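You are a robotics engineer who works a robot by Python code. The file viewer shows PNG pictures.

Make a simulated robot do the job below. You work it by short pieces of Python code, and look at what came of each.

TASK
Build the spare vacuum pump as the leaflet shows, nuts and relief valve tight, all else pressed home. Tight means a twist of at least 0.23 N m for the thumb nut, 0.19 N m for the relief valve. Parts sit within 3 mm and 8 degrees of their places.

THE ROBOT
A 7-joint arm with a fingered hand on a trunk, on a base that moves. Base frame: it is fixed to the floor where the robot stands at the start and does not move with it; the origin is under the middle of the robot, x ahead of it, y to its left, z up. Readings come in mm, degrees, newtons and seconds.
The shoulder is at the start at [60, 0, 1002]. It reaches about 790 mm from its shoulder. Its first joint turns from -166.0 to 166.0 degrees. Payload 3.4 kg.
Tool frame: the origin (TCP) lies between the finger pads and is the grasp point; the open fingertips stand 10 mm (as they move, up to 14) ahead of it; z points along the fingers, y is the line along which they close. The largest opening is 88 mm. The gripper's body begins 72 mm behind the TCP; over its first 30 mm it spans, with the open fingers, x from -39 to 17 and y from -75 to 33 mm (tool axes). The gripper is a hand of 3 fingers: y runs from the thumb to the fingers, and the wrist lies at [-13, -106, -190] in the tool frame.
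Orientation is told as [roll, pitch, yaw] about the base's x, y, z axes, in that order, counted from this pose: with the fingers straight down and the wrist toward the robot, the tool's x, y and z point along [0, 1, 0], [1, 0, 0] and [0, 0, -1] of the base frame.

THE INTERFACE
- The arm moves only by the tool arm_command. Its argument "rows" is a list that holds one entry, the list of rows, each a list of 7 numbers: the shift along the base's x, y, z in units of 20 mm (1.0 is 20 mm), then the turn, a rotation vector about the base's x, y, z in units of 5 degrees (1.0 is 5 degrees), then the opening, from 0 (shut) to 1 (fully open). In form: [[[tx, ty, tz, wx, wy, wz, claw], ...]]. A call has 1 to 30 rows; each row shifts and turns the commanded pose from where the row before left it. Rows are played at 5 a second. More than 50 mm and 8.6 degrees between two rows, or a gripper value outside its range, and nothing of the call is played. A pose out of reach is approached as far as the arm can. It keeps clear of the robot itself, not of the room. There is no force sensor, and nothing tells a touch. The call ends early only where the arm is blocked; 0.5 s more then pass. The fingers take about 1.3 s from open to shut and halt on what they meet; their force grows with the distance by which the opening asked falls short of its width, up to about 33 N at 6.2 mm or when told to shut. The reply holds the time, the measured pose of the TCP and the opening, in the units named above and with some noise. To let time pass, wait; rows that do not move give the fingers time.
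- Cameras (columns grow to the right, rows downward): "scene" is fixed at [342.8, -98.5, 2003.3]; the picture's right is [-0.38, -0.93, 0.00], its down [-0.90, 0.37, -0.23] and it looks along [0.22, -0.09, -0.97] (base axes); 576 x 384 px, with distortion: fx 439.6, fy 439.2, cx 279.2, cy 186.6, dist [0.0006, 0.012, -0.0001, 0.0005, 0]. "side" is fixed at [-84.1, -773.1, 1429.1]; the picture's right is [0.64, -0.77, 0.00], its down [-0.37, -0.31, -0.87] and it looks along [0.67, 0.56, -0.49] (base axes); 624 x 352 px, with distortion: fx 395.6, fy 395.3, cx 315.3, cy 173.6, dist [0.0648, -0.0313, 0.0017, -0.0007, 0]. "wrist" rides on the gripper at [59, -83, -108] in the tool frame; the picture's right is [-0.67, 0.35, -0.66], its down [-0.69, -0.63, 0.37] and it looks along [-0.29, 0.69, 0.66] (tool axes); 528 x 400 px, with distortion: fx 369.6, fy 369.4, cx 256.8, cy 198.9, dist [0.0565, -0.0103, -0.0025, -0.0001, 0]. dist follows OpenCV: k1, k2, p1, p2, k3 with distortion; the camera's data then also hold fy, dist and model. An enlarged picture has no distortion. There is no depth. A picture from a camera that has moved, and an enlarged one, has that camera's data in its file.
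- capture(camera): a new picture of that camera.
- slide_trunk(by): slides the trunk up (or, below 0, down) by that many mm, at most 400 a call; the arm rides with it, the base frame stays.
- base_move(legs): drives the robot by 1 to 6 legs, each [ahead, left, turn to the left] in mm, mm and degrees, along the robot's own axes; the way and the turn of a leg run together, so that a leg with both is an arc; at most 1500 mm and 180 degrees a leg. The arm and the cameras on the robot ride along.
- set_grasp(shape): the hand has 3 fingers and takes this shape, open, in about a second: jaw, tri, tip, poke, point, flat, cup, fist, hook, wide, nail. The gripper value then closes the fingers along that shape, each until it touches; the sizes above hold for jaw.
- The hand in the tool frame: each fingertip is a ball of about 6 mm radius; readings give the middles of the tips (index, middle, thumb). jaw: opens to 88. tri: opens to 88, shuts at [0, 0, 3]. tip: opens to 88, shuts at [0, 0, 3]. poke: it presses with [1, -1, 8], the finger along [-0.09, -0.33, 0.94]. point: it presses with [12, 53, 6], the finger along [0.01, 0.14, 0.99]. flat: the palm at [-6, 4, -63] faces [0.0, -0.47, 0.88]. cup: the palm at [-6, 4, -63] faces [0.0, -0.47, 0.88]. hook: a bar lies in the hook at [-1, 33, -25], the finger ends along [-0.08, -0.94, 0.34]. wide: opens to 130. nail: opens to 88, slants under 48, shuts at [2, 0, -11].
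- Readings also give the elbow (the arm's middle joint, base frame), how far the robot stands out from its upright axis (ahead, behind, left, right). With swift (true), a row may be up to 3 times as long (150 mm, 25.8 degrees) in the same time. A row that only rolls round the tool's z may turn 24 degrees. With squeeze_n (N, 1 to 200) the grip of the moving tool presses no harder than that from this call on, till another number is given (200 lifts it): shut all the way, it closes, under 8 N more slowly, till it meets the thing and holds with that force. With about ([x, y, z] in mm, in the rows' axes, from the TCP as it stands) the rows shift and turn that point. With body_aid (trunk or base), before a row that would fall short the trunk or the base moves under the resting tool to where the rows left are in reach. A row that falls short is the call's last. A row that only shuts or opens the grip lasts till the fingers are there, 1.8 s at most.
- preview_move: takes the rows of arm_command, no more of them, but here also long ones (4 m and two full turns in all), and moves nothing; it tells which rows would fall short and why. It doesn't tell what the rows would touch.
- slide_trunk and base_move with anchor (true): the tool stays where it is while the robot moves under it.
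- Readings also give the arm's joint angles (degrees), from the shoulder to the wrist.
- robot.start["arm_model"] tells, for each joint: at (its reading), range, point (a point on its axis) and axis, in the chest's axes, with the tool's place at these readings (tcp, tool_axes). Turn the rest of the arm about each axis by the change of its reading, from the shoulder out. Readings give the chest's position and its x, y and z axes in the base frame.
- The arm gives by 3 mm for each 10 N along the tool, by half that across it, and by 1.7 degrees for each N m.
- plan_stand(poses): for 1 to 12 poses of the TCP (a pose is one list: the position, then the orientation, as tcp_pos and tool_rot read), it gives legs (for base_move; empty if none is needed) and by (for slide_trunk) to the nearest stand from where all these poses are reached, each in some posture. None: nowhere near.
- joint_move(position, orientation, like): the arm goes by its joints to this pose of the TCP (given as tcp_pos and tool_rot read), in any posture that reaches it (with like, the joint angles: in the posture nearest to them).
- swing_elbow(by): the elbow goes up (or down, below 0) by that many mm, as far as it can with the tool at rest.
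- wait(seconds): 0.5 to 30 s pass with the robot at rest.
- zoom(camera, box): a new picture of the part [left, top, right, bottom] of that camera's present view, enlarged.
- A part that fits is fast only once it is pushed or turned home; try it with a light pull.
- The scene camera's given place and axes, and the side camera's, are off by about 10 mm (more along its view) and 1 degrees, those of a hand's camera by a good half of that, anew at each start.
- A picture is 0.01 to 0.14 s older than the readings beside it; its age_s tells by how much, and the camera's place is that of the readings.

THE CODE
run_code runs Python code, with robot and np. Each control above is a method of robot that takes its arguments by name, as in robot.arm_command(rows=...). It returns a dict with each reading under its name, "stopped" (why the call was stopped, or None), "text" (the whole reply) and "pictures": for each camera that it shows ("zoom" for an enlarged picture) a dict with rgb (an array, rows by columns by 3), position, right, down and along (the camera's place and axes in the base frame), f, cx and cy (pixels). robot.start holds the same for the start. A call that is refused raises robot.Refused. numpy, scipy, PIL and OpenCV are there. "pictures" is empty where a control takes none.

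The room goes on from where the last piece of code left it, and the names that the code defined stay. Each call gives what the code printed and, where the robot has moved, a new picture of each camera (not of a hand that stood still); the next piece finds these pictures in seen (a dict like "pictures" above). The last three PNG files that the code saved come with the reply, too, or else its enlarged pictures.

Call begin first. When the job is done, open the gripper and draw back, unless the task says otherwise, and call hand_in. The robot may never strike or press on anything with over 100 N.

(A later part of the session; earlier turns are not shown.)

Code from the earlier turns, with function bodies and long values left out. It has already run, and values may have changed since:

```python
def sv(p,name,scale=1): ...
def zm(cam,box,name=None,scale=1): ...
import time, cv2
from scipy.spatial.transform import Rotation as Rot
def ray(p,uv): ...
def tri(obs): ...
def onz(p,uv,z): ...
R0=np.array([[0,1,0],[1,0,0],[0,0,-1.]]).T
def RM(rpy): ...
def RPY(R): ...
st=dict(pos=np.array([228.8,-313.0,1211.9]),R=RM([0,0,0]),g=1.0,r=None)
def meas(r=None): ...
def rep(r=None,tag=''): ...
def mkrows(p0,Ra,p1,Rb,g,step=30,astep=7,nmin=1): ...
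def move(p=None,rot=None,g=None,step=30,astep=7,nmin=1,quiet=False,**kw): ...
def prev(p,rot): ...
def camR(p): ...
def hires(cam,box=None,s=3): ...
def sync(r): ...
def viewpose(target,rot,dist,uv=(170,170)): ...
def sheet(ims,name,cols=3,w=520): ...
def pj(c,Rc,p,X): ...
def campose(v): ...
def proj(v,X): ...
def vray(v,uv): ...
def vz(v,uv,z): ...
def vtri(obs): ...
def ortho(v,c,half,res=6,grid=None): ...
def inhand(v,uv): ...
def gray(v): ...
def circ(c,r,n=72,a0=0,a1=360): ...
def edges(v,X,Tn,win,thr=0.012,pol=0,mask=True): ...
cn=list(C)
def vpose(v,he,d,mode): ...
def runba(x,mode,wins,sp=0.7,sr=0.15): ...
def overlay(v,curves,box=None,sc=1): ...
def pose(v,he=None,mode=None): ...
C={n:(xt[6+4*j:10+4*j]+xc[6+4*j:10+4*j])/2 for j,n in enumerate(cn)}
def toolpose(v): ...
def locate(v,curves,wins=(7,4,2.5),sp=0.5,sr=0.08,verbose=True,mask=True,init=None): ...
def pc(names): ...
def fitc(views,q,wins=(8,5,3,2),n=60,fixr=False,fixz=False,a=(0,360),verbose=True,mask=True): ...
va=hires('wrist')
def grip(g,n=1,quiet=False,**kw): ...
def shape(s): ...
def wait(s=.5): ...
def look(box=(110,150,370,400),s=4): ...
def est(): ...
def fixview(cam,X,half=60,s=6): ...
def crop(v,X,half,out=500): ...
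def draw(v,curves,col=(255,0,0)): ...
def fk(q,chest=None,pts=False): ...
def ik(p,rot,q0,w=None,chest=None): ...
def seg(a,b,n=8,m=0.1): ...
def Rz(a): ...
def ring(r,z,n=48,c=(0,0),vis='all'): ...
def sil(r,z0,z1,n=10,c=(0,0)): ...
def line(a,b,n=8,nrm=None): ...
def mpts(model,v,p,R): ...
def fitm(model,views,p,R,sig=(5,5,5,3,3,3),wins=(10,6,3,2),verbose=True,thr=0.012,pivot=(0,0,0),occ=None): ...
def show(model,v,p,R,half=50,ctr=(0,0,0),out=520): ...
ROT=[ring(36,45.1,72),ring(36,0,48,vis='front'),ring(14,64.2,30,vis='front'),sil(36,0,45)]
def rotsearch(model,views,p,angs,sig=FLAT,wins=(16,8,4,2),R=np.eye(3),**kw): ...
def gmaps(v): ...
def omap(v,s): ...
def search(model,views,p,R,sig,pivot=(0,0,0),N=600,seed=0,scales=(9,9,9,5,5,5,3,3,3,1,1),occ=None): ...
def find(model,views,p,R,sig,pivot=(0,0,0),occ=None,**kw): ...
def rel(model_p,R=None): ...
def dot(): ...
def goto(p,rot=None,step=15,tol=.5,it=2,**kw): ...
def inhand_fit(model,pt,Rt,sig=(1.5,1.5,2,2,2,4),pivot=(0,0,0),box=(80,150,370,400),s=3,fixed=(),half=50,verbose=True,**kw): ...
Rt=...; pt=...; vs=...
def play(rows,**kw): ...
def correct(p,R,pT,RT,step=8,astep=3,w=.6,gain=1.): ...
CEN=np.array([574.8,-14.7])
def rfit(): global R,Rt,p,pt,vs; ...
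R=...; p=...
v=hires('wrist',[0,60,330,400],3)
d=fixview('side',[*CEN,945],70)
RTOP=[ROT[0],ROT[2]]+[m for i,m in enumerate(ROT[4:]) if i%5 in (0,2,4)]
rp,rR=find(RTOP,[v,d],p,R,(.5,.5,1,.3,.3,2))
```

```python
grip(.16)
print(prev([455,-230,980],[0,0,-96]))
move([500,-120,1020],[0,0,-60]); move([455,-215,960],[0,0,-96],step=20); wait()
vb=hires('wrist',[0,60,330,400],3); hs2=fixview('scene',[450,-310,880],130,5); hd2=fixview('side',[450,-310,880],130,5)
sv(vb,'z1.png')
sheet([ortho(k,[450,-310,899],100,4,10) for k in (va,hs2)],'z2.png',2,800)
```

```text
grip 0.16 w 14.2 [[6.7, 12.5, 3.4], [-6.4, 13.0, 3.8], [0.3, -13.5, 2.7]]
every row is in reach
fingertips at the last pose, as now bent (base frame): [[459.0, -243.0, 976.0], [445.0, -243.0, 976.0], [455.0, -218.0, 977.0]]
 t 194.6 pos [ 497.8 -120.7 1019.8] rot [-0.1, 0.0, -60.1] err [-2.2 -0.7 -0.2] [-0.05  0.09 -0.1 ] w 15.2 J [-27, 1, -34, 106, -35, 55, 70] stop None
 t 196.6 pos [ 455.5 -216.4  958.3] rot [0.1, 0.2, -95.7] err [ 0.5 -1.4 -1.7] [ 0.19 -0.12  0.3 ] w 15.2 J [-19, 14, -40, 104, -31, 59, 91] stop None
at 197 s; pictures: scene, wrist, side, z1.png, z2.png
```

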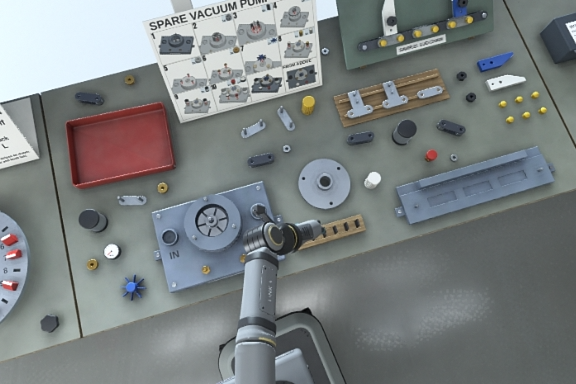

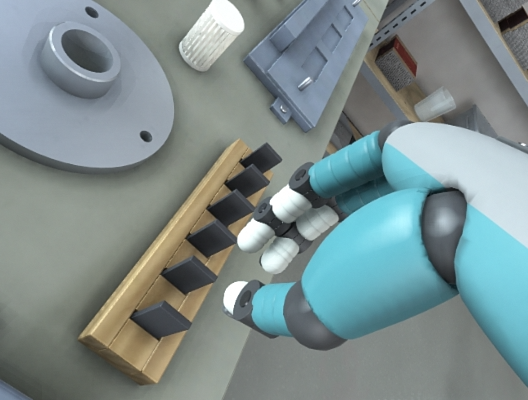

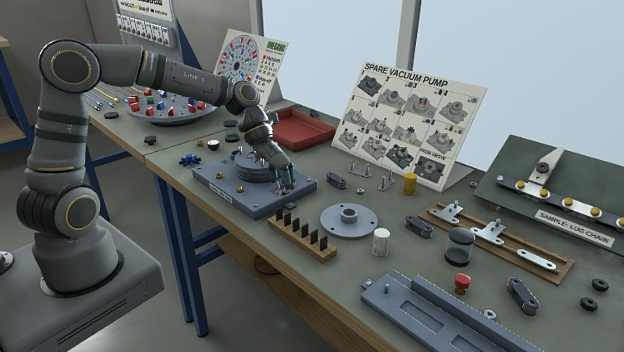

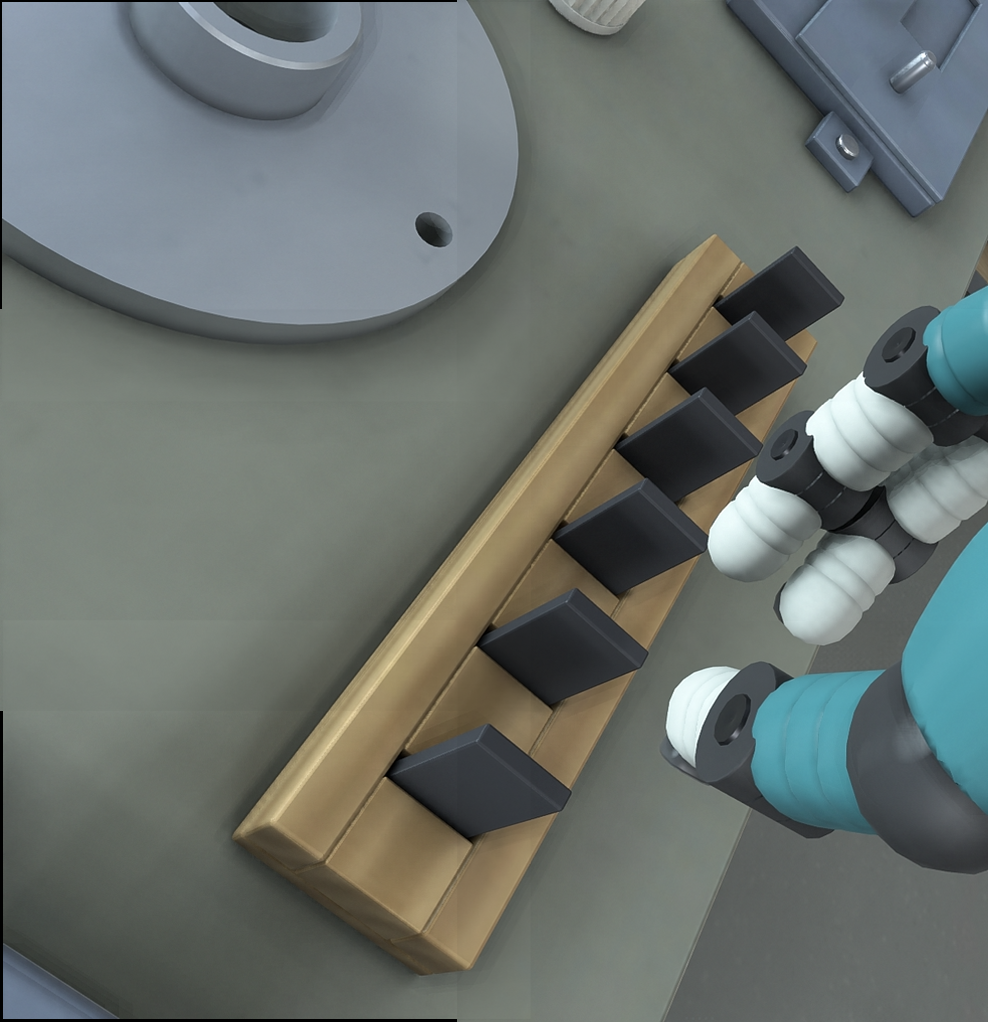

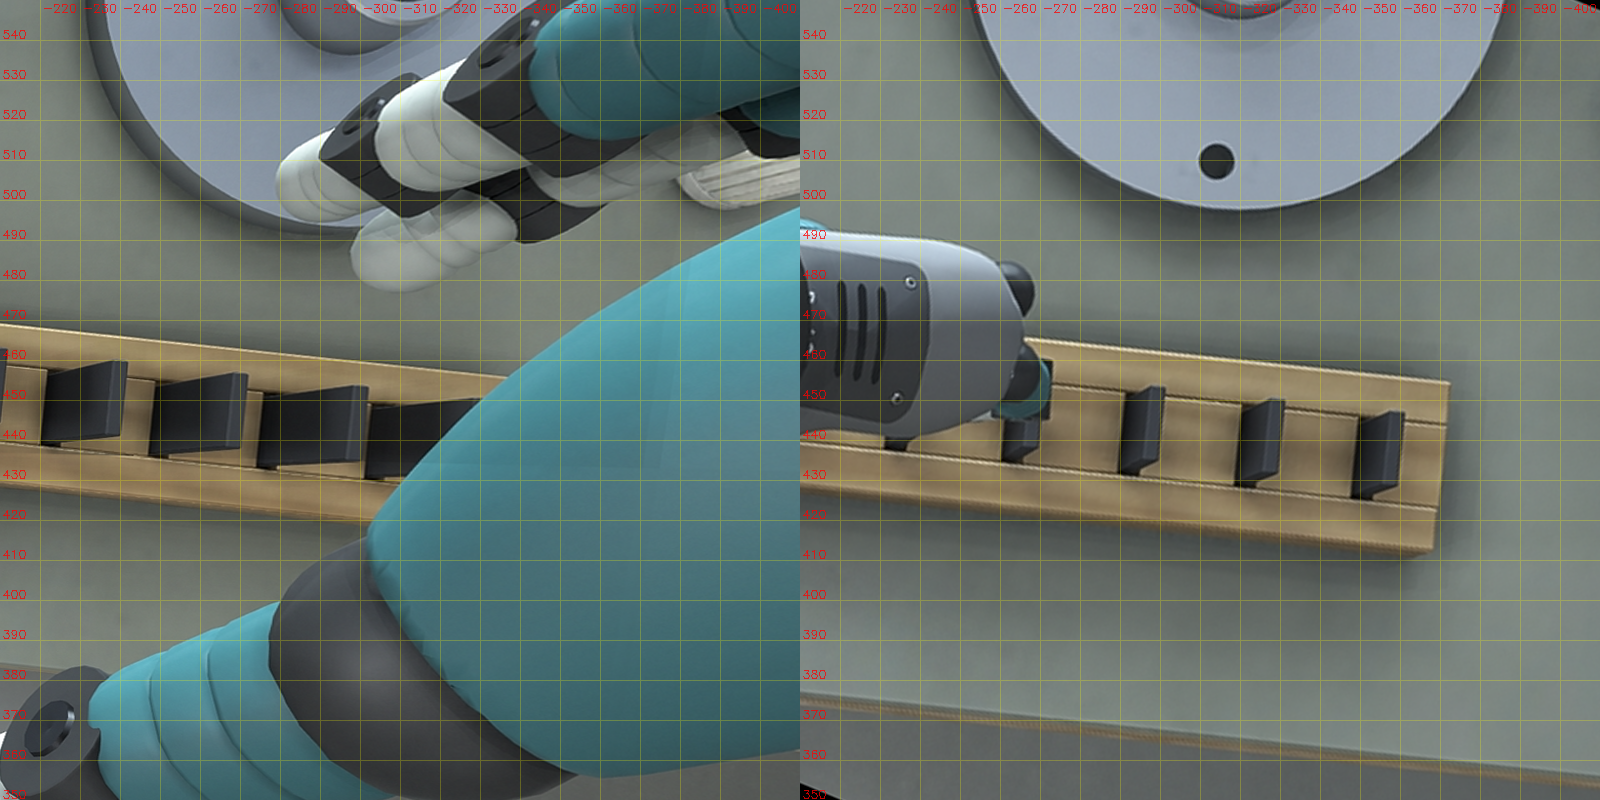

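```python
def vane_model(W=19,Tk=4,H=44,z0=None,bottom=True,sil_only=True):
    # origin: middle of the top face; x across the width, y thickness, z up
    a,b=W/2,Tk/2; zb=-H if z0 is None else -z0; m=[]
    def edge(P,Q,n1,n2,n):
        X,Tn=seg(P,Q,n,0.08); n1,n2=np.array(n1),np.array(n2)
        def f(cam):
            v1,v2=np.dot(cam-X[0],n1)>0,np.dot(cam-X[0],n2)>0
            if v1!=v2: return X-0.1*(n1+n2),Tn
            if v1 and v2 and not sil_only: return X,Tn
            return X[:0],Tn[:0]
        m.append(f)
    for sx in (-1,1):
        for sy in (-1,1): edge([sx*a,sy*b,0],[sx*a,sy*b,zb],[sx,0,0],[0,sy,0],int(-zb/2))
    for z,nz in ((0,1),(zb,-1)):
        if nz<0 and not bottom: continue
        for s_ in (-1,1):
            edge([-a,s_*b,z],[a,s_*b,z],[0,s_,0],[0,0,nz],12); edge([s_*a,-b,z],[s_*a,b,z],[s_,0,0],[0,0,nz],3)
    return m
print(vtri([(vb,(486,729)),(va,(601,703))]),vtri([(vb,(567,799)),(va,(595,773))]))
print(vtri([(vb,(390,773)),(va,(548,712))]))
VR=vane_model(z0=26,bottom=False)
vp=[]
for k in range(6):
    g=np.array([454.5,-209,899.3])+k*30*np.array([-np.sin(np.radians(6)),-np.cos(np.radians(6)),0])
    views=[vb,hd2]+([va] if k<4 else [])+([hs2] if k>2 else [])
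    vp.append(find(VR,views,g,Rz(-6),(1.5,1.5,1.5,1,1,2)))
def showall(v,items,X,half,out=700): return draw(crop(v,X,half,out),[p+mpts(m,v,p,R)[0]@R.T for m,p,R in items])
sheet([showall(k,[(VR,*q) for q in vp],[448,-270,885],75,750) for k in (vb,hd2)],'z1.png',2,750)
```

```text
(array([ 462.3 , -210.52,  898.79]), [0.57, 0.57]) (array([ 444.3 , -207.98,  899.51]), [0.4, 0.4])
(array([ 463.65, -207.93,  868.4 ]), [0.28, 0.28])
fit [ 453.61 -209.68  898.41] rpy [ 2.33  0.28 -6.08] inl [(21, 29), (27, 35), (40, 41)]
fit [ 450.57 -238.72  900.37] rpy [-1.05  0.28 -5.94] inl [(41, 41), (29, 40), (38, 41)]
fit [ 447.29 -268.66  900.41] rpy [-1.12 -0.09 -5.59] inl [(35, 39), (32, 41), (39, 41)]
fit [ 444.08 -298.63  900.46] rpy [-0.66 -0.32 -5.76] inl [(32, 40), (33, 41), (31, 37), (39, 40)]
fit [ 441.13 -328.62  900.57] rpy [ 0.54 -0.18 -5.54] inl [(41, 41), (33, 41), (37, 41)]
fit [ 437.94 -358.54  900.6 ] rpy [ 0.74 -0.34 -4.82] inl [(40, 40), (38, 41), (33, 41)]
at 197 s; pictures: z1.png
```

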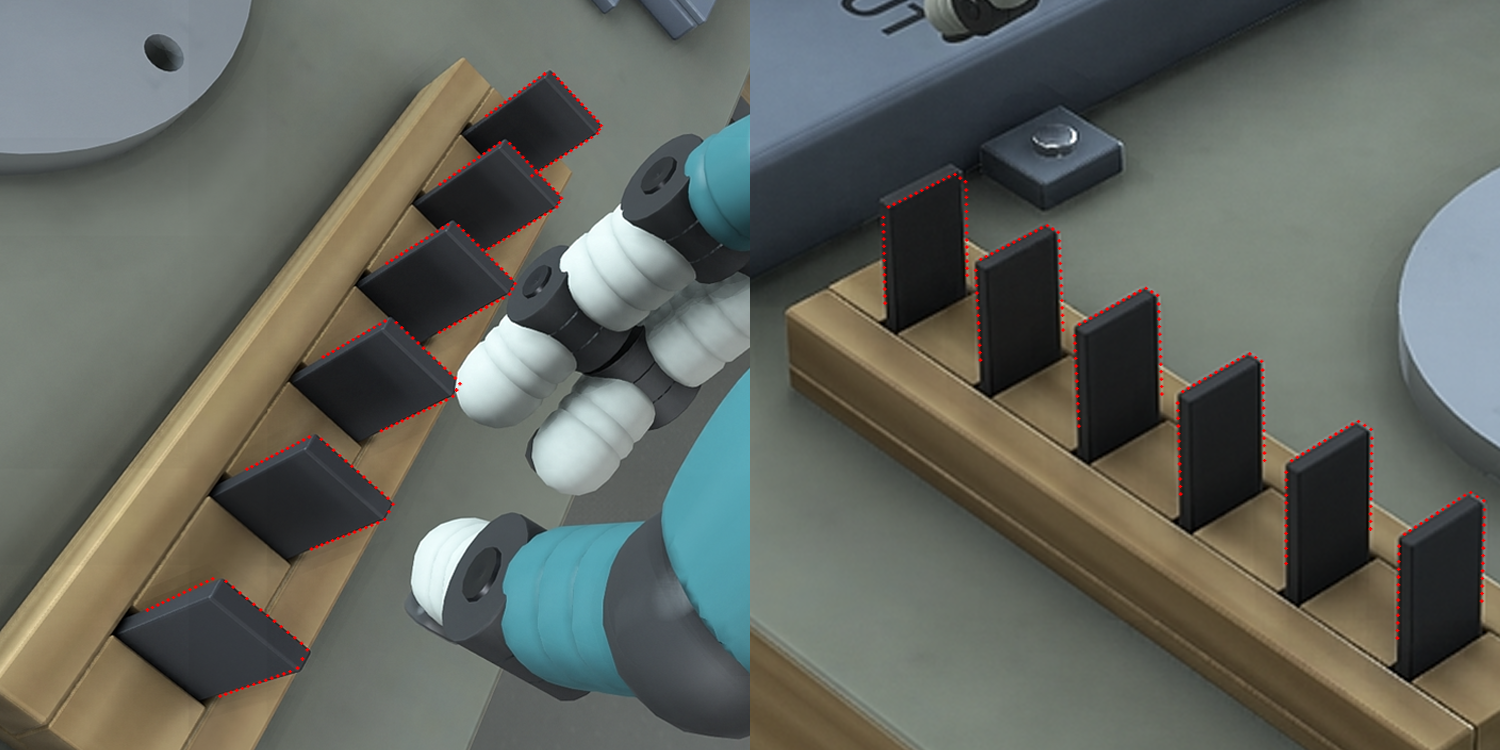

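```python
VP=[np.array([453.6-3.13*k,-208.9-29.88*k,900.3]) for k in range(6)]
goto(VP[0]+[0,0,16],[0,0,-96]); 
v=look((130,170,340,390),4); tp,tR=toolpose(v); p,R=find(VR,[v],VP[0],Rz(-6),(1,1,.2,.5,.5,1)); print(tR.T@(p-tp))
ims=[show(VR,v,p,R,35,(0,0,-5),600)]
goto(p+[0,0,-4],step=6)
v=look((130,170,340,390),4); ims.append(show(VR,v,p,R,35,(0,0,-5),600)); ims.append(show(VR,fixview('side',p,45),p,R,45,(0,0,0),600))
sheet(ims,'z1.png',3,520)
```

```text
goto [ 453.6 -208.9  916.3] at [ 454.12 -208.52  914.55] [  0.13   0.22 -95.91] cmd [ 455.24 -208.52  916.36] w 15.2 J [-19, 18, -40, 109, -32, 53, 96]
fit [ 452.87 -207.42  900.39] rpy [ 0.09  0.26 -7.58] inl [(19, 24)]
[-1.39 -0.91 14.16]
goto [ 452.87 -207.42  896.39] at [ 452.78 -208.82  896.54] [  0.16   0.16 -95.88] cmd [ 454.76 -206.87  897.37] w 15.2 J [-19, 20, -39, 111, -31, 50, 98]
at 205 s; pictures: scene, wrist, side, z1.png
```

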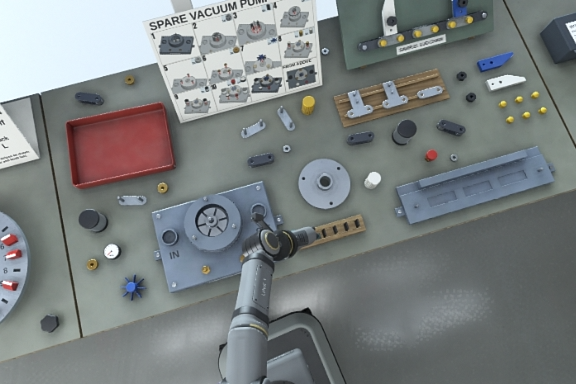

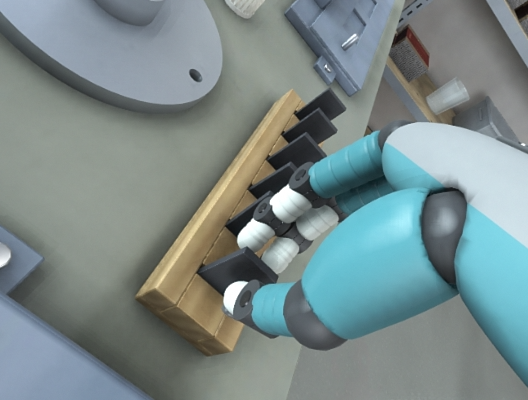

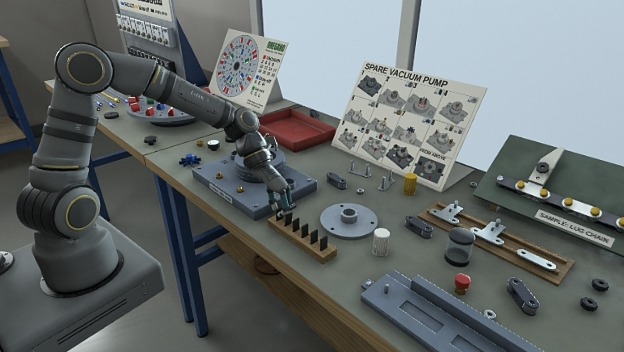

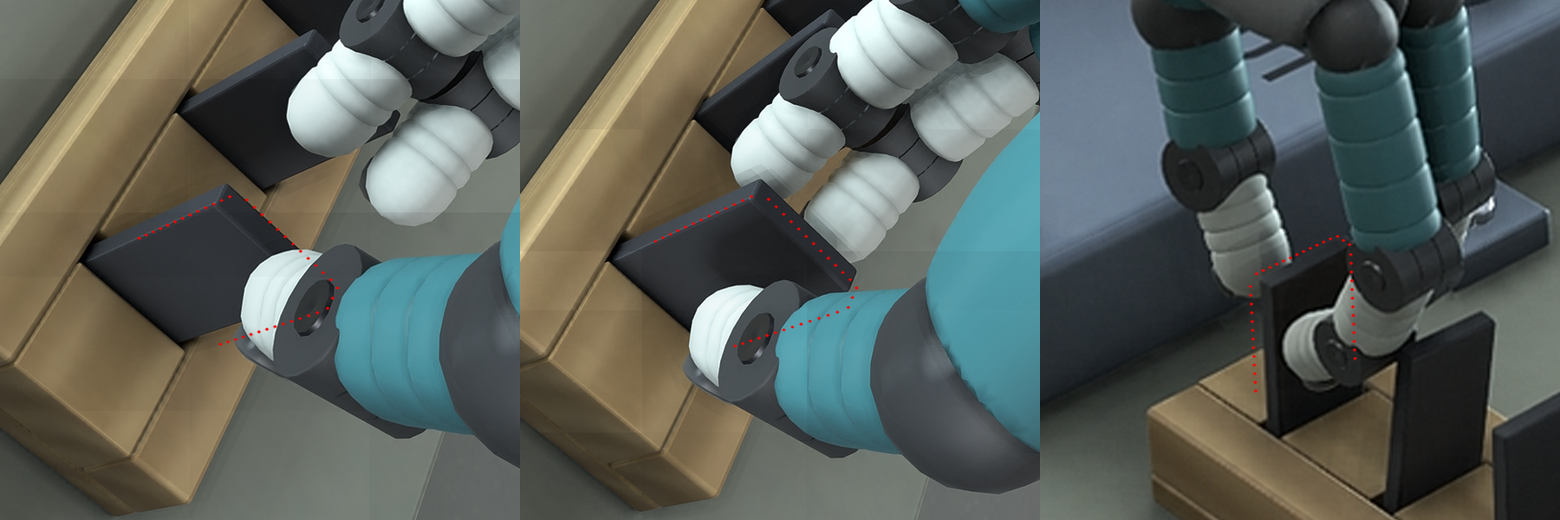

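```python
def vane_model(W=18.8,Tk=3.8,H=44,z0=None,bottom=True):
    a,b=W/2,Tk/2; zb=-H if z0 is None else -z0; m=[]
    def edge(P,Q,n1,n2,n):
        X,Tn=seg(P,Q,n,0.08); n1,n2=np.array(n1),np.array(n2)
        def f(cam):
            v1,v2=np.dot(cam-X[0],n1)>0,np.dot(cam-X[0],n2)>0
            if v1==v2: return X[:0],Tn[:0]
            s=np.sign(np.dot(np.cross(Tn[0],X[0]-cam),n1+n2))
            return X-0.1*(n1+n2),Tn*s
        m.append(f)
    for sx in (-1,1):
        for sy in (-1,1): edge([sx*a,sy*b,0],[sx*a,sy*b,zb],[sx,0,0],[0,sy,0],int(-zb/1.5))
    for z,nz in ((0,1),(zb,-1)):
        if nz<0 and not bottom: continue
        for s_ in (-1,1):
            edge([-a,s_*b,z],[a,s_*b,z],[0,s_,0],[0,0,nz],14); edge([s_*a,-b,z],[s_*a,b,z],[s_,0,0],[0,0,nz],4)
    return m
def dmap(v,s):
    """signed edge maps in 16 directions: dark inside, lighter outside"""
    gm=gmaps(v); key=('d',s)
    if key not in gm:
        gx,gy=v['gxy']; out=[]
        for a in np.radians(np.arange(16)*22.5):
            m=gx*np.cos(a)+gy*np.sin(a); t=np.abs(-gx*np.sin(a)+gy*np.cos(a)); m=np.maximum(m-1.5*t,0); m=(m/(m+0.06)).astype(np.float32)
            if s>1: m=cv2.GaussianBlur(cv2.dilate(m,np.ones((s,s),np.uint8)),(0,0),s/2)
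            out.append(m)
        gm[key]=np.array(out)
    return gm[key]
_edges=edges; POL=[0]
def edges(v,X,Tn,win,thr=0.012,pol=0,mask=True): return _edges(v,X,Tn,win,thr,pol or POL[0],mask)
def search(model,views,p,R,sig,pivot=(0,0,0),N=600,seed=0,scales=(13,9,9,5,5,5,3,3,3,1,1),occ=None):
    rng=np.random.default_rng(seed); p=np.array(p,float); pv=np.array(pivot,float); sig=np.array(sig,float)
    mu=np.zeros(6); cov=np.diag(sig**2)
    for it,s in enumerate(scales):
        ds=rng.multivariate_normal(mu,cov,N*(4 if it==0 else 1)); Rn=Rot.from_rotvec(ds[:,3:],degrees=True).as_matrix()@R; pn=p+R@pv+ds[:,:3]-Rn@pv
        Rm=Rot.from_rotvec(mu[3:],degrees=True).as_matrix()@R; pm=p+R@pv+mu[:3]-Rm@pv; sc=-0.5*((ds/sig)**2).sum(1)*0.5
        for v in views:
            X,Tn=mpts(model,v,pm,Rm)
            if occ is not None: k=~occ(v,pm+X@Rm.T); X,Tn=X[k],Tn[k]
            W=pn[:,None]+np.einsum('nij,kj->nki',Rn,X); uv=proj(v,W); t=proj(v,W+.1*np.einsum('nij,kj->nki',Rn,Tn))-uv
            ss=s if v['cam']=='wrist' else max(1,(s//2)|1); ang=np.degrees(np.arctan2(-t[...,0],t[...,1]))
            if POL[0]: M=dmap(v,ss); b=(np.round((ang+(0 if POL[0]>0 else 180))/22.5)%16).astype(int)
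            else: M=omap(v,ss); b=(np.round(ang/22.5)%8).astype(int)
            H,Wd=M.shape[1:]
            sc=sc+M[b,np.clip(np.round(uv[...,1]).astype(int),0,H-1),np.clip(np.round(uv[...,0]).astype(int),0,Wd-1)].sum(1)
        el=ds[np.argsort(-sc)[:max(20,N//20)]]; mu=el[:10].mean(0) if it>2 else el.mean(0); cov=np.cov(el.T)*1.5+np.diag((np.minimum(sig,1)*.05)**2)
    Rm=Rot.from_rotvec(mu[3:],degrees=True).as_matrix()@R; return p+R@pv+mu[:3]-Rm@pv,Rm
def finger_occ(tp,tR,w):
    """capsules of thumb and fingers for the tri shape, tips at +-w"""
    caps=[]
    for x in (7.5,-7.5): caps+=[([x,w,3],[x*1.1,w+12,-10],6.8),([x*1.1,w+12,-10],[x*1.2,w+21,-28],8.5),([x*1.2,w+21,-28],[x*1.3,25,-68],9)]
    caps+=[([0,-w,3],[0,-w-13,-12],7),([0,-w-13,-12],[0,-w/2-28,-42],9.5),([0,-w/2-28,-42],[0,-38,-75],13)]
    S=np.concatenate([np.c_[tp+np.linspace(a,b,8)@tR.T,np.full(8,r)] for a,b,r in caps])
    def occ(v,X):
        c=campose(v)[0]; d=X-c; L=np.linalg.norm(d,axis=1); d=d/L[:,None]; t=d@(S[:,:3]-c).T
        dist2=((S[:,:3]-c)**2).sum(1)[None]-t**2
        return ((dist2<S[:,3]**2)&(t<L[:,None]+2)).any(1)
    return occ
def vfind(model,views,p,R,sig,pivot=(0,0,0),occ=None,**kw):
    POL[0]=1
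    try: return find(model,views,p,R,sig,pivot,occ,**kw)
    finally: POL[0]=0
VR=vane_model(z0=28,bottom=False)
def vlook(p,R,model,w,sig=(1.5,1.5,1.5,2,2,3),box=(150,200,320,370),loc=None,pivot=(0,0,-7),s=4,cams=('side',),occ2=None):
    v=look(box,s)
    if loc: loc(v)
    tp,tR=toolpose(v); vs=[v]+[fixview(c,p+R@[0,0,-20],45) for c in cams]; o1=finger_occ(tp,tR,w)
    occ=o1 if occ2 is None else (lambda v,X:o1(v,X)|occ2(v,X))
    p,R=vfind(model,vs,p,R,sig,pivot,occ)
    print('   top in tool',tR.T@(p-tp),'rel',Rot.from_matrix(R0@tR.T@R@Rz(-90)).as_euler('xyz',degrees=True),'tool',tp,'w',st['r']['grip_width'],st['r']['fingertips'])
    return p,R,vs
p,R,vs=vlook(VP[0],Rz(-6),VR,13); ims=[show(VR,k,p,R,35,(0,0,-12),520) for k in vs]
grip(0,squeeze_n=6); wait()
p,R,vs=vlook(p,R,VR,7); ims+=[show(VR,k,p,R,35,(0,0,-12),520) for k in vs]
sheet(ims,'z1.png',2,520)
```

```text
fit [ 452.46 -210.52  899.04] rpy [ 1.25  0.47 -6.51] inl [(18, 18), (28, 28)]
   top in tool [-0.14  1.71 -2.5 ] rel [-0.63  1.08 -0.64] tool [ 452.78 -208.82  896.54] w 15.2 [[6.7, 12.5, 3.4], [-6.4, 13.0, 3.8], [-0.1, -14.0, 2.2]]
grip 0 w 0.1 [[6.9, 4.0, 3.9], [-6.6, 4.2, 2.5], [-0.3, -9.4, 2.8]]
fit [ 454.24 -208.14  899.83] rpy [-0.46  4.6   2.06] inl [(10, 13), (13, 17)]
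   top in tool [ 1.5  -1.06 -3.31] rel [-4.78 -0.54  7.99] tool [ 452.66 -209.04  896.51] w 0.1 [[7.7, 2.8, 4.0], [-6.6, 4.2, 2.5], [-0.3, -9.4, 2.8]]
at 208 s; pictures: scene, wrist, side, z1.png
```

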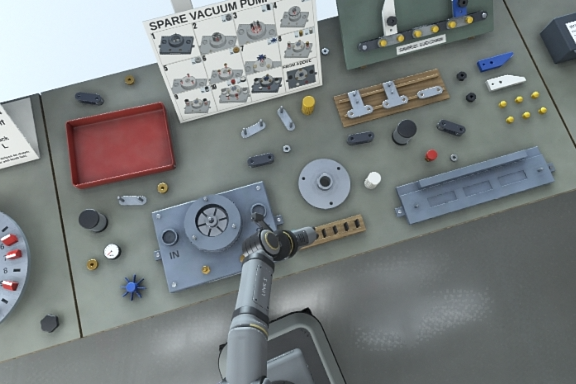

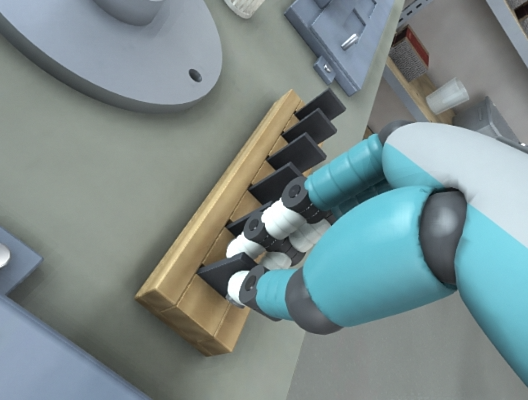

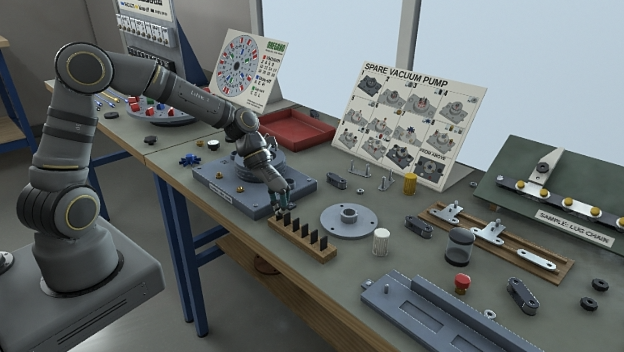

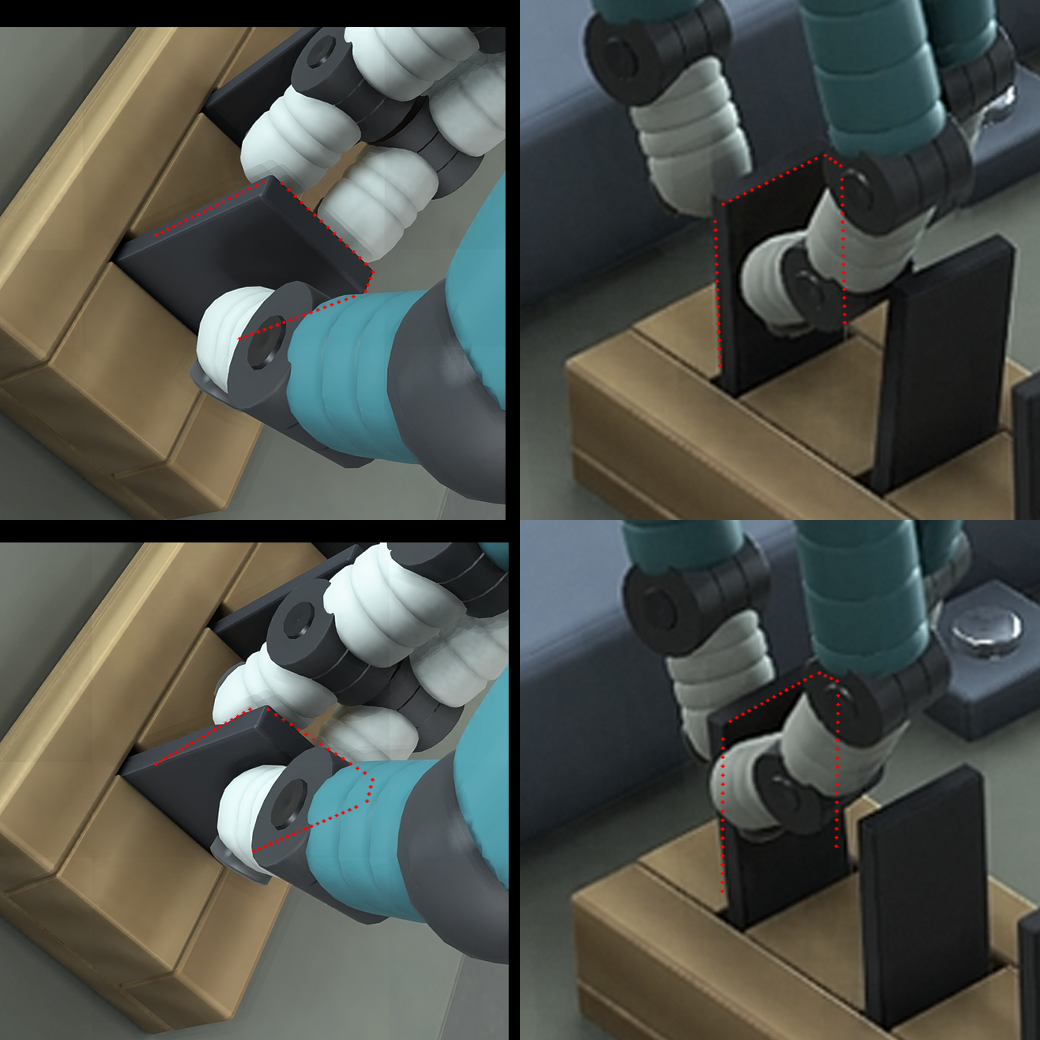

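```python
move(st['pos']+[0,0,21],step=3,quiet=True); move(st['pos']+[0,0,30],step=10); wait()
VM=vane_model()
tp,tR=est()
p,R,vs=vlook(tp+tR@[0,-2,-4],Rz(-6),VM,6,sig=(2,2,2,4,4,5),box=(130,200,320,380))
sheet([show(VM,k,p,R,35,(0,0,-20),700) for k in vs],'z1.png',2,700)
```

```text
t 210.7 pos [ 453.  -208.6  948.2] rot [0.1, 0.2, -95.8] err [-1.76 -1.73 -0.17] [ 0.19 -0.12  0.2 ] w 0.1 J [-20, 14, -40, 107, -32, 58, 94] stop None
fit [ 454.74 -207.99  950.94] rpy [ 5.7   1.86 -8.35] inl [(34, 35), (54, 57)]
   top in tool [ 1.99 -0.41 -3.08] rel [-2.03  5.53 -2.68] tool [ 452.73 -208.19  947.86] w 0.1 [[8.3, 4.2, 4.0], [-7.0, 3.6, 3.1], [2.2, -8.1, 1.9]]
at 211 s; pictures: scene, wrist, side, z1.png
```

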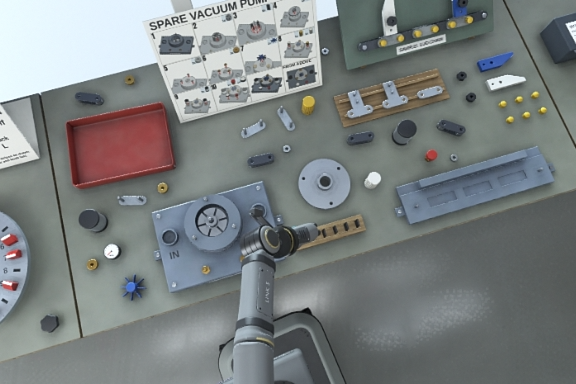

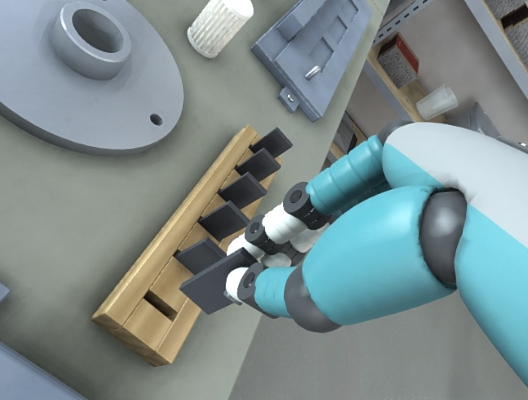

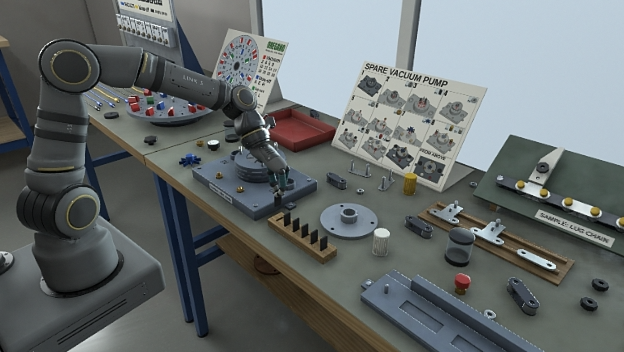

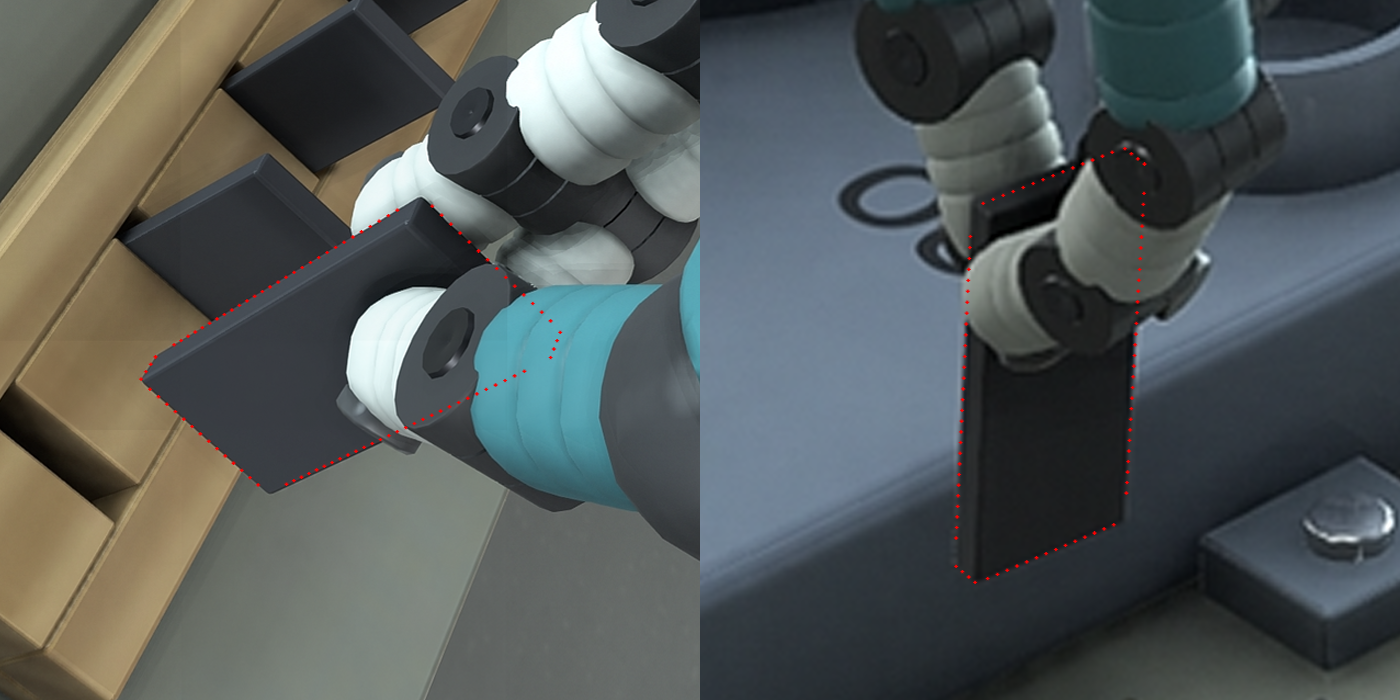

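```python
RP,RR=np.array([574.9,-14.7,882.2]),Rz(-6)
def cylocc(c,r,z0,z1):
    def occ(v,X):
        cam=campose(v)[0]; o=np.zeros(len(X),bool)
        for z in np.linspace(z0,z1,8):
            t=(z-X[:,2])/(cam[2]-X[:,2]); P=X+t[:,None]*(cam-X); o|=(t>0.002)&(np.linalg.norm(P[:,:2]-np.array(c)[:2],axis=1)<r)
        return o
    return occ
PO=[cylocc(CEN,14.3,928,947.3),cylocc(CEN,5,947,972)]+[cylocc(C[k][:2],4.5,929,953) for k in ('sb','sl','sr')]
def pumpocc(v,X): return np.any([o(v,X) for o in PO],0)
used=[]
def ploc(v,extra=None,verbose=True):
    X,Tn=mpts(RTOP[:2]+[m for i,m in enumerate(ROT[4:]) if i%5==4 or (i%5 in (0,2) and 24+60*(i//5) not in used)],v,RP,RR); X=RP+X@RR.T; Tn=Tn@RR.T
    cs=pc(['bore','outer','inI','outI']); X=np.concatenate([X]+[c[0] for c in cs]); Tn=np.concatenate([Tn]+[c[1] for c in cs])
    tp,tR=toolpose(v); k=~(pumpocc(v,X)|finger_occ(tp,tR,6)(v,X))
    if extra is not None: k&=~extra(v,X)
    return locate(v,[(X[k],Tn[k])]+pc(['sb','sl','sr','sh']),wins=(8,5,3,2),verbose=verbose)
def slot(phi,zb,r=26.7):
    return np.array([*(CEN+r*np.array([np.cos(np.radians(phi)),np.sin(np.radians(phi))])),zb+44])
def held():
    tp,tR=est(); return tp+tR@pt,tR@Rt
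def vfit(sig=(1.2,1.2,1.2,2,2,3),model=None):
    global p,R,pt,Rt,vs
    p,R=held(); p,R,vs=vlook(p,R,model or VM,6,sig=sig,box=(70,190,330,400),loc=ploc,occ2=pumpocc,pivot=(0,0,-20))
    tp,tR=toolpose(vs[0]); pt,Rt=tR.T@(p-tp),tR.T@R
    b=p+R@[0,0,-44]; u=Rz(PHI).T@(b-[*CEN,0]); print('   bottom radial,tang,z',u,'tilt',Rot.from_matrix(Rz(PHI if abs(R[:,0]@Rz(PHI)[:,0]-1)<1 else PHI+180).T@R).as_euler('xyz',degrees=True))
tp,tR=toolpose(vs[0]); pt,Rt=tR.T@(p-tp),tR.T@R
PHI=24
move(st['pos']*[1,1,0]+[0,0,1030],step=25,quiet=True); move([*slot(PHI,0)[:2],1030],[0,0,-66],step=25); wait()
p,R=held(); correct(p,R,slot(PHI,957),Rz(24)); vfit(sig=(2,2,2,3,3,4))
sheet([show(VM,k,p,R,45,(0,0,-30),700) for k in vs],'z1.png',2,700)
```

```text
t 215.3 pos [ 596.6   -5.  1029.1] rot [0.1, 0.2, -65.9] err [-2.59 -1.16 -0.9 ] [ 0.22 -0.01  0.1 ] w 0.1 J [-28, 28, -25, 70, -24, 73, 77] stop None
locate [-0.12 -0.75 -0.41  0.02  0.01 -0.04] inl 123 / 132
fit [ 598.56   -3.5  1002.94] rpy [ 0.6  -1.7  30.73] inl [(37, 45), (58, 68)]
   top in tool [ 0.41 -1.53 -5.12] rel [0.62 6.07 4.21] tool [599.21  -5.42 997.98] w 0.1 [[8.3, 4.2, 4.0], [-8.3, 3.8, 4.6], [1.3, -8.1, 3.2]]
   bottom radial,tang,z [ 27.51   1.18 958.96] tilt [ 0.6  -1.7   6.73]
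at 218 s; pictures: scene, wrist, side, z1.png
```

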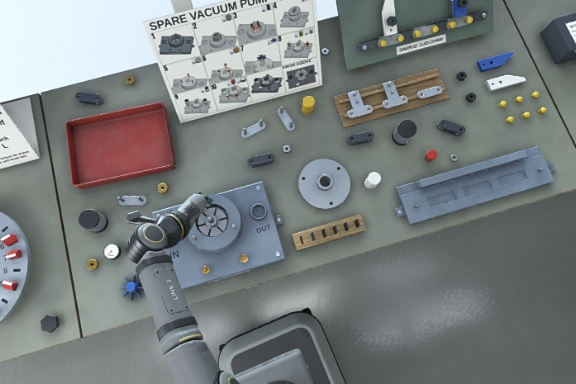

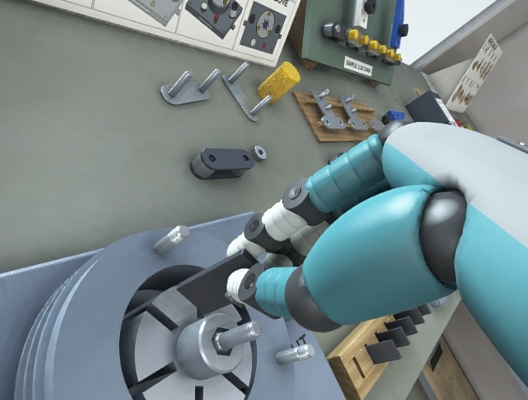

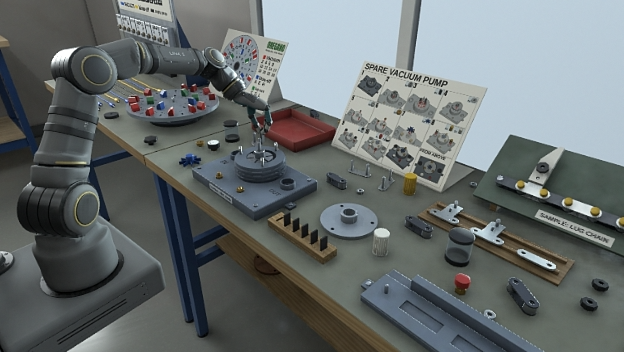

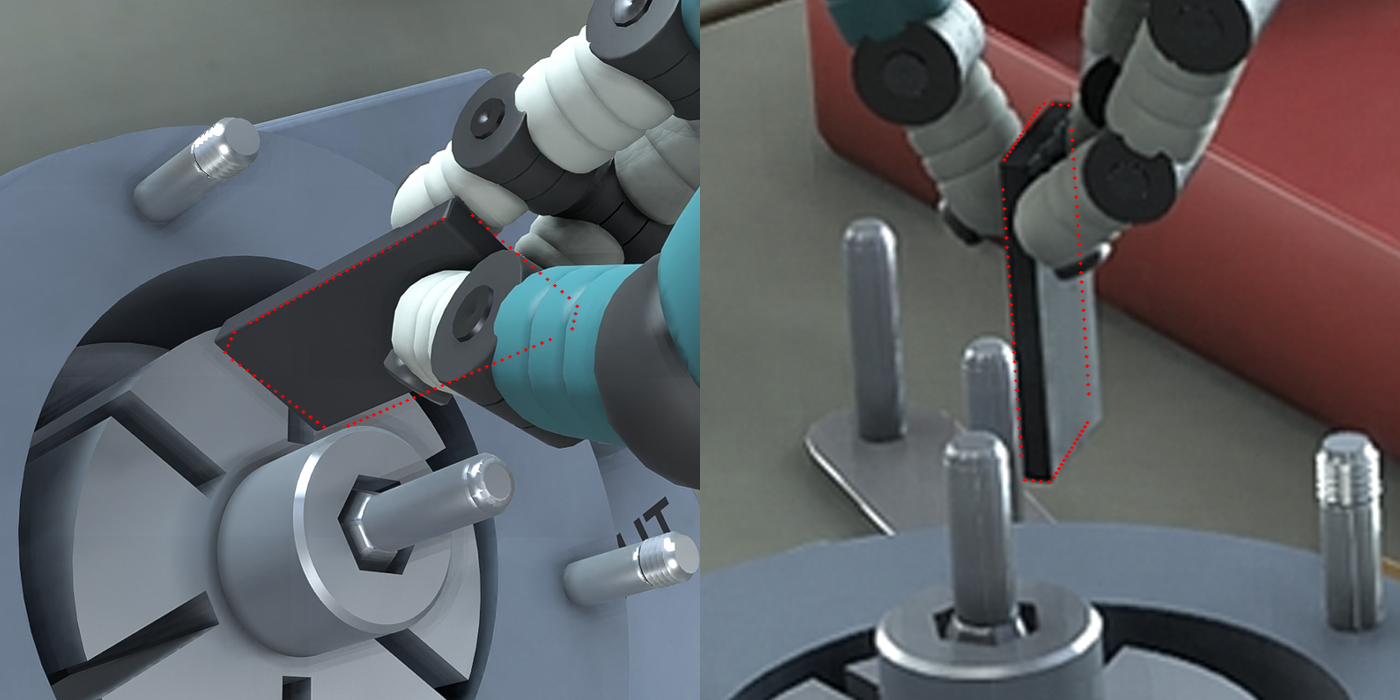

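```python
def vane_model2(W=18.8,Tk=3.8,H=44,z0=None,bottom=True,ch=0.12):
    a,b=W/2,Tk/2; zb=-H if z0 is None else -z0; m=[]
    def edge(P,Q,n1,n2,n):
        X,Tn=seg(P,Q,n,0.08); n1,n2=np.array(n1),np.array(n2)
        def f(cam):
            v1,v2=np.dot(cam-X[0],n1)>0,np.dot(cam-X[0],n2)>0
            if v1 and v2: return (X-.25*(n1+n2))[::2],Tn[::2]
            if v1 or v2: return X-ch*(n1+n2),Tn
            return X[:0],Tn[:0]
        m.append(f)
    for sx in (-1,1):
        for sy in (-1,1): edge([sx*a,sy*b,0],[sx*a,sy*b,zb],[sx,0,0],[0,sy,0],int(-zb/1.5))
    for z,nz in ((0,1),(zb,-1)):
        if nz<0 and not bottom: continue
        for s_ in (-1,1):
            edge([-a,s_*b,z],[a,s_*b,z],[0,s_,0],[0,0,nz],18); edge([s_*a,-b,z],[s_*a,b,z],[s_,0,0],[0,0,nz],6)
    return m
def vfind(model,views,p,R,sig,pivot=(0,0,0),occ=None,**kw):
    best=None
    for seed in range(3):
        pp,RR_=search(model,views,p,R,sig,pivot,occ=occ,seed=seed); pp,RR_=fitm(model,views,pp,RR_,sig,wins=(3,2),pivot=pivot,occ=occ,verbose=False); sc=0
        for v in views:
            X,Tn=mpts(model,v,pp,RR_); Xw=pp+X@RR_.T; e,nr,ok=edges(v,Xw,Tn@RR_.T,2.5,mask=False)
            if occ is not None: ok&=~occ(v,Xw)
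            sc+=(ok&(np.abs(((proj(v,Xw)-e)*nr).sum(1))<.8)).sum()
        if best is None or sc>best[0]: best=(sc,pp,RR_)
    return fitm(model,views,best[1],best[2],sig,wins=(2,),pivot=pivot,occ=occ,**kw)
tp,tR=toolpose(vs[0]); o1=finger_occ(tp,tR,6); oc=lambda v,X:o1(v,X)|pumpocc(v,X)
for W_,T_,H_ in ((18.8,3.8,44),(19,4,44),(19,3.6,44),(19,4,44.6),(18.4,4,44)):
    VM=vane_model2(W_,T_,H_); print(W_,T_,H_); p,R=vfind(VM,vs,slot(24,958),Rz(24),(1.5,1.5,1.5,3,3,4),(0,0,-20),oc)
VM=vane_model2(19,4,44); p,R=vfind(VM,vs,slot(24,958),Rz(24),(1.5,1.5,1.5,3,3,4),(0,0,-20),oc)
sheet([show(VM,k,p,R,30,(0,0,-25),750) for k in vs],'z1.png',2,750)
```

```text
18.8 3.8 44
fit [ 599.94   -2.73 1002.46] rpy [ 0.95 -1.95 25.79] inl [(70, 89), (86, 106)]
19 4 44
fit [ 599.79   -3.13 1002.54] rpy [ 1.26 -2.32 26.47] inl [(73, 87), (91, 103)]
19 3.6 44
fit [ 599.89   -2.79 1002.54] rpy [ 1.19 -2.04 26.05] inl [(82, 90), (72, 105)]
19 4 44.6
fit [ 599.78   -3.04 1002.74] rpy [ 0.79 -2.07 26.28] inl [(72, 87), (89, 105)]
18.4 4 44
fit [ 600.05   -2.64 1002.41] rpy [ 0.71 -2.   25.95] inl [(66, 79), (92, 105)]
fit [ 599.79   -3.13 1002.54] rpy [ 1.26 -2.32 26.47] inl [(73, 87), (91, 103)]
at 218 s; pictures: z1.png
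```

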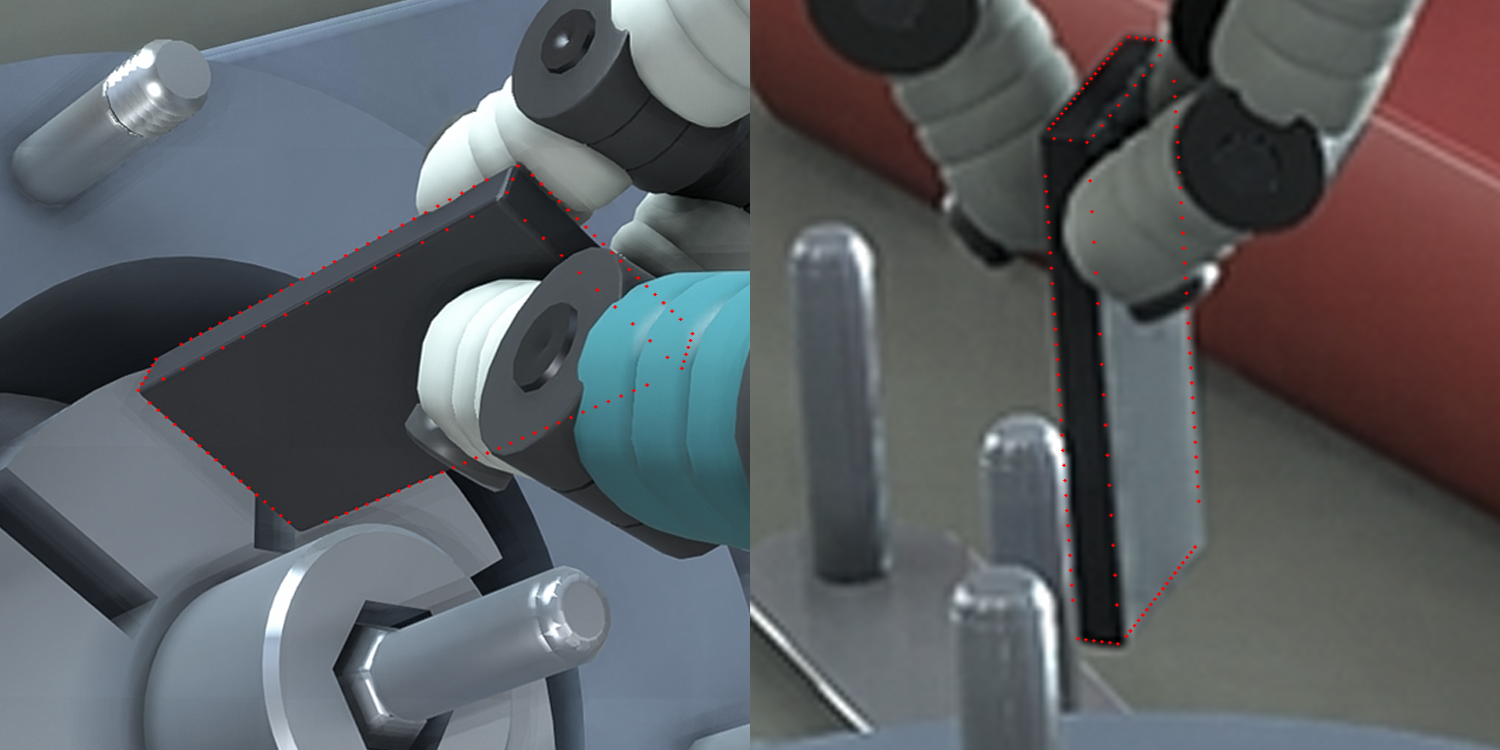

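```python
VM=vane_model2(19,3.8,44); p,R=vfind(VM,vs,p,R,(.5,.5,.5,1,1,1),(0,0,-20),oc); pt,Rt=tR.T@(p-tp),tR.T@R
for zb in (938,930,929.5):
    correct(p,R,slot(PHI,zb),Rz(24),step=6); vfit()
sheet([show(VM,k,p,R,35,(0,0,-30),750) for k in vs],'z1.png',2,750)
```

```text
fit [ 599.86   -2.81 1002.46] rpy [ 0.98 -2.03 26.14] inl [(80, 91), (82, 104)]
locate [ 0.21 -1.11 -0.57  0.    0.04 -0.02] inl 121 / 127
fit [598.26  -3.45 981.08] rpy [-0.17 -0.33 25.87] inl [(85, 89), (62, 77)]
   top in tool [ 1.67 -1.47 -4.52] rel [0.89 6.39 1.44] tool [597.54  -5.96 976.78] w 0.1 [[8.3, 4.2, 4.0], [-7.2, 3.3, 4.0], [-0.1, -8.2, 3.1]]
   bottom radial,tang,z [ 26.27   0.61 937.08] tilt [-0.17 -0.33  1.87]
locate [-0.12 -0.36 -0.35  0.04  0.08 -0.  ] inl 112 / 114
fit [599.19  -4.63 974.5 ] rpy [ 0.28 -0.01 24.05] inl [(81, 88), (61, 74)]
   top in tool [ 1.64 -1.4  -4.43] rel [0.93 6.51 1.56] tool [598.34  -7.01 970.27] w 0.1 [[8.3, 4.2, 4.0], [-7.2, 3.3, 4.0], [-0.1, -8.2, 3.1]]
   bottom radial,tang,z [ 26.39  -0.51 930.49] tilt [ 0.28 -0.01  0.05]
locate [ 0.37  0.14 -0.83  0.02 -0.02 -0.08] inl 110 / 117
fit [599.03  -3.06 973.18] rpy [-0.44  0.05 23.86] inl [(79, 88), (58, 71)]
   top in tool [ 1.59 -1.42 -4.43] rel [0.93 6.31 1.32] tool [598.26  -5.48 968.97] w 0.1 [[8.3, 4.2, 4.0], [-7.2, 3.3, 4.0], [-0.1, -8.2, 3.1]]
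   bottom radial,tang,z [ 26.84   0.43 929.17] tilt [-0.44  0.05 -0.14]
at 222 s; pictures: scene, wrist, side, z1.png
```

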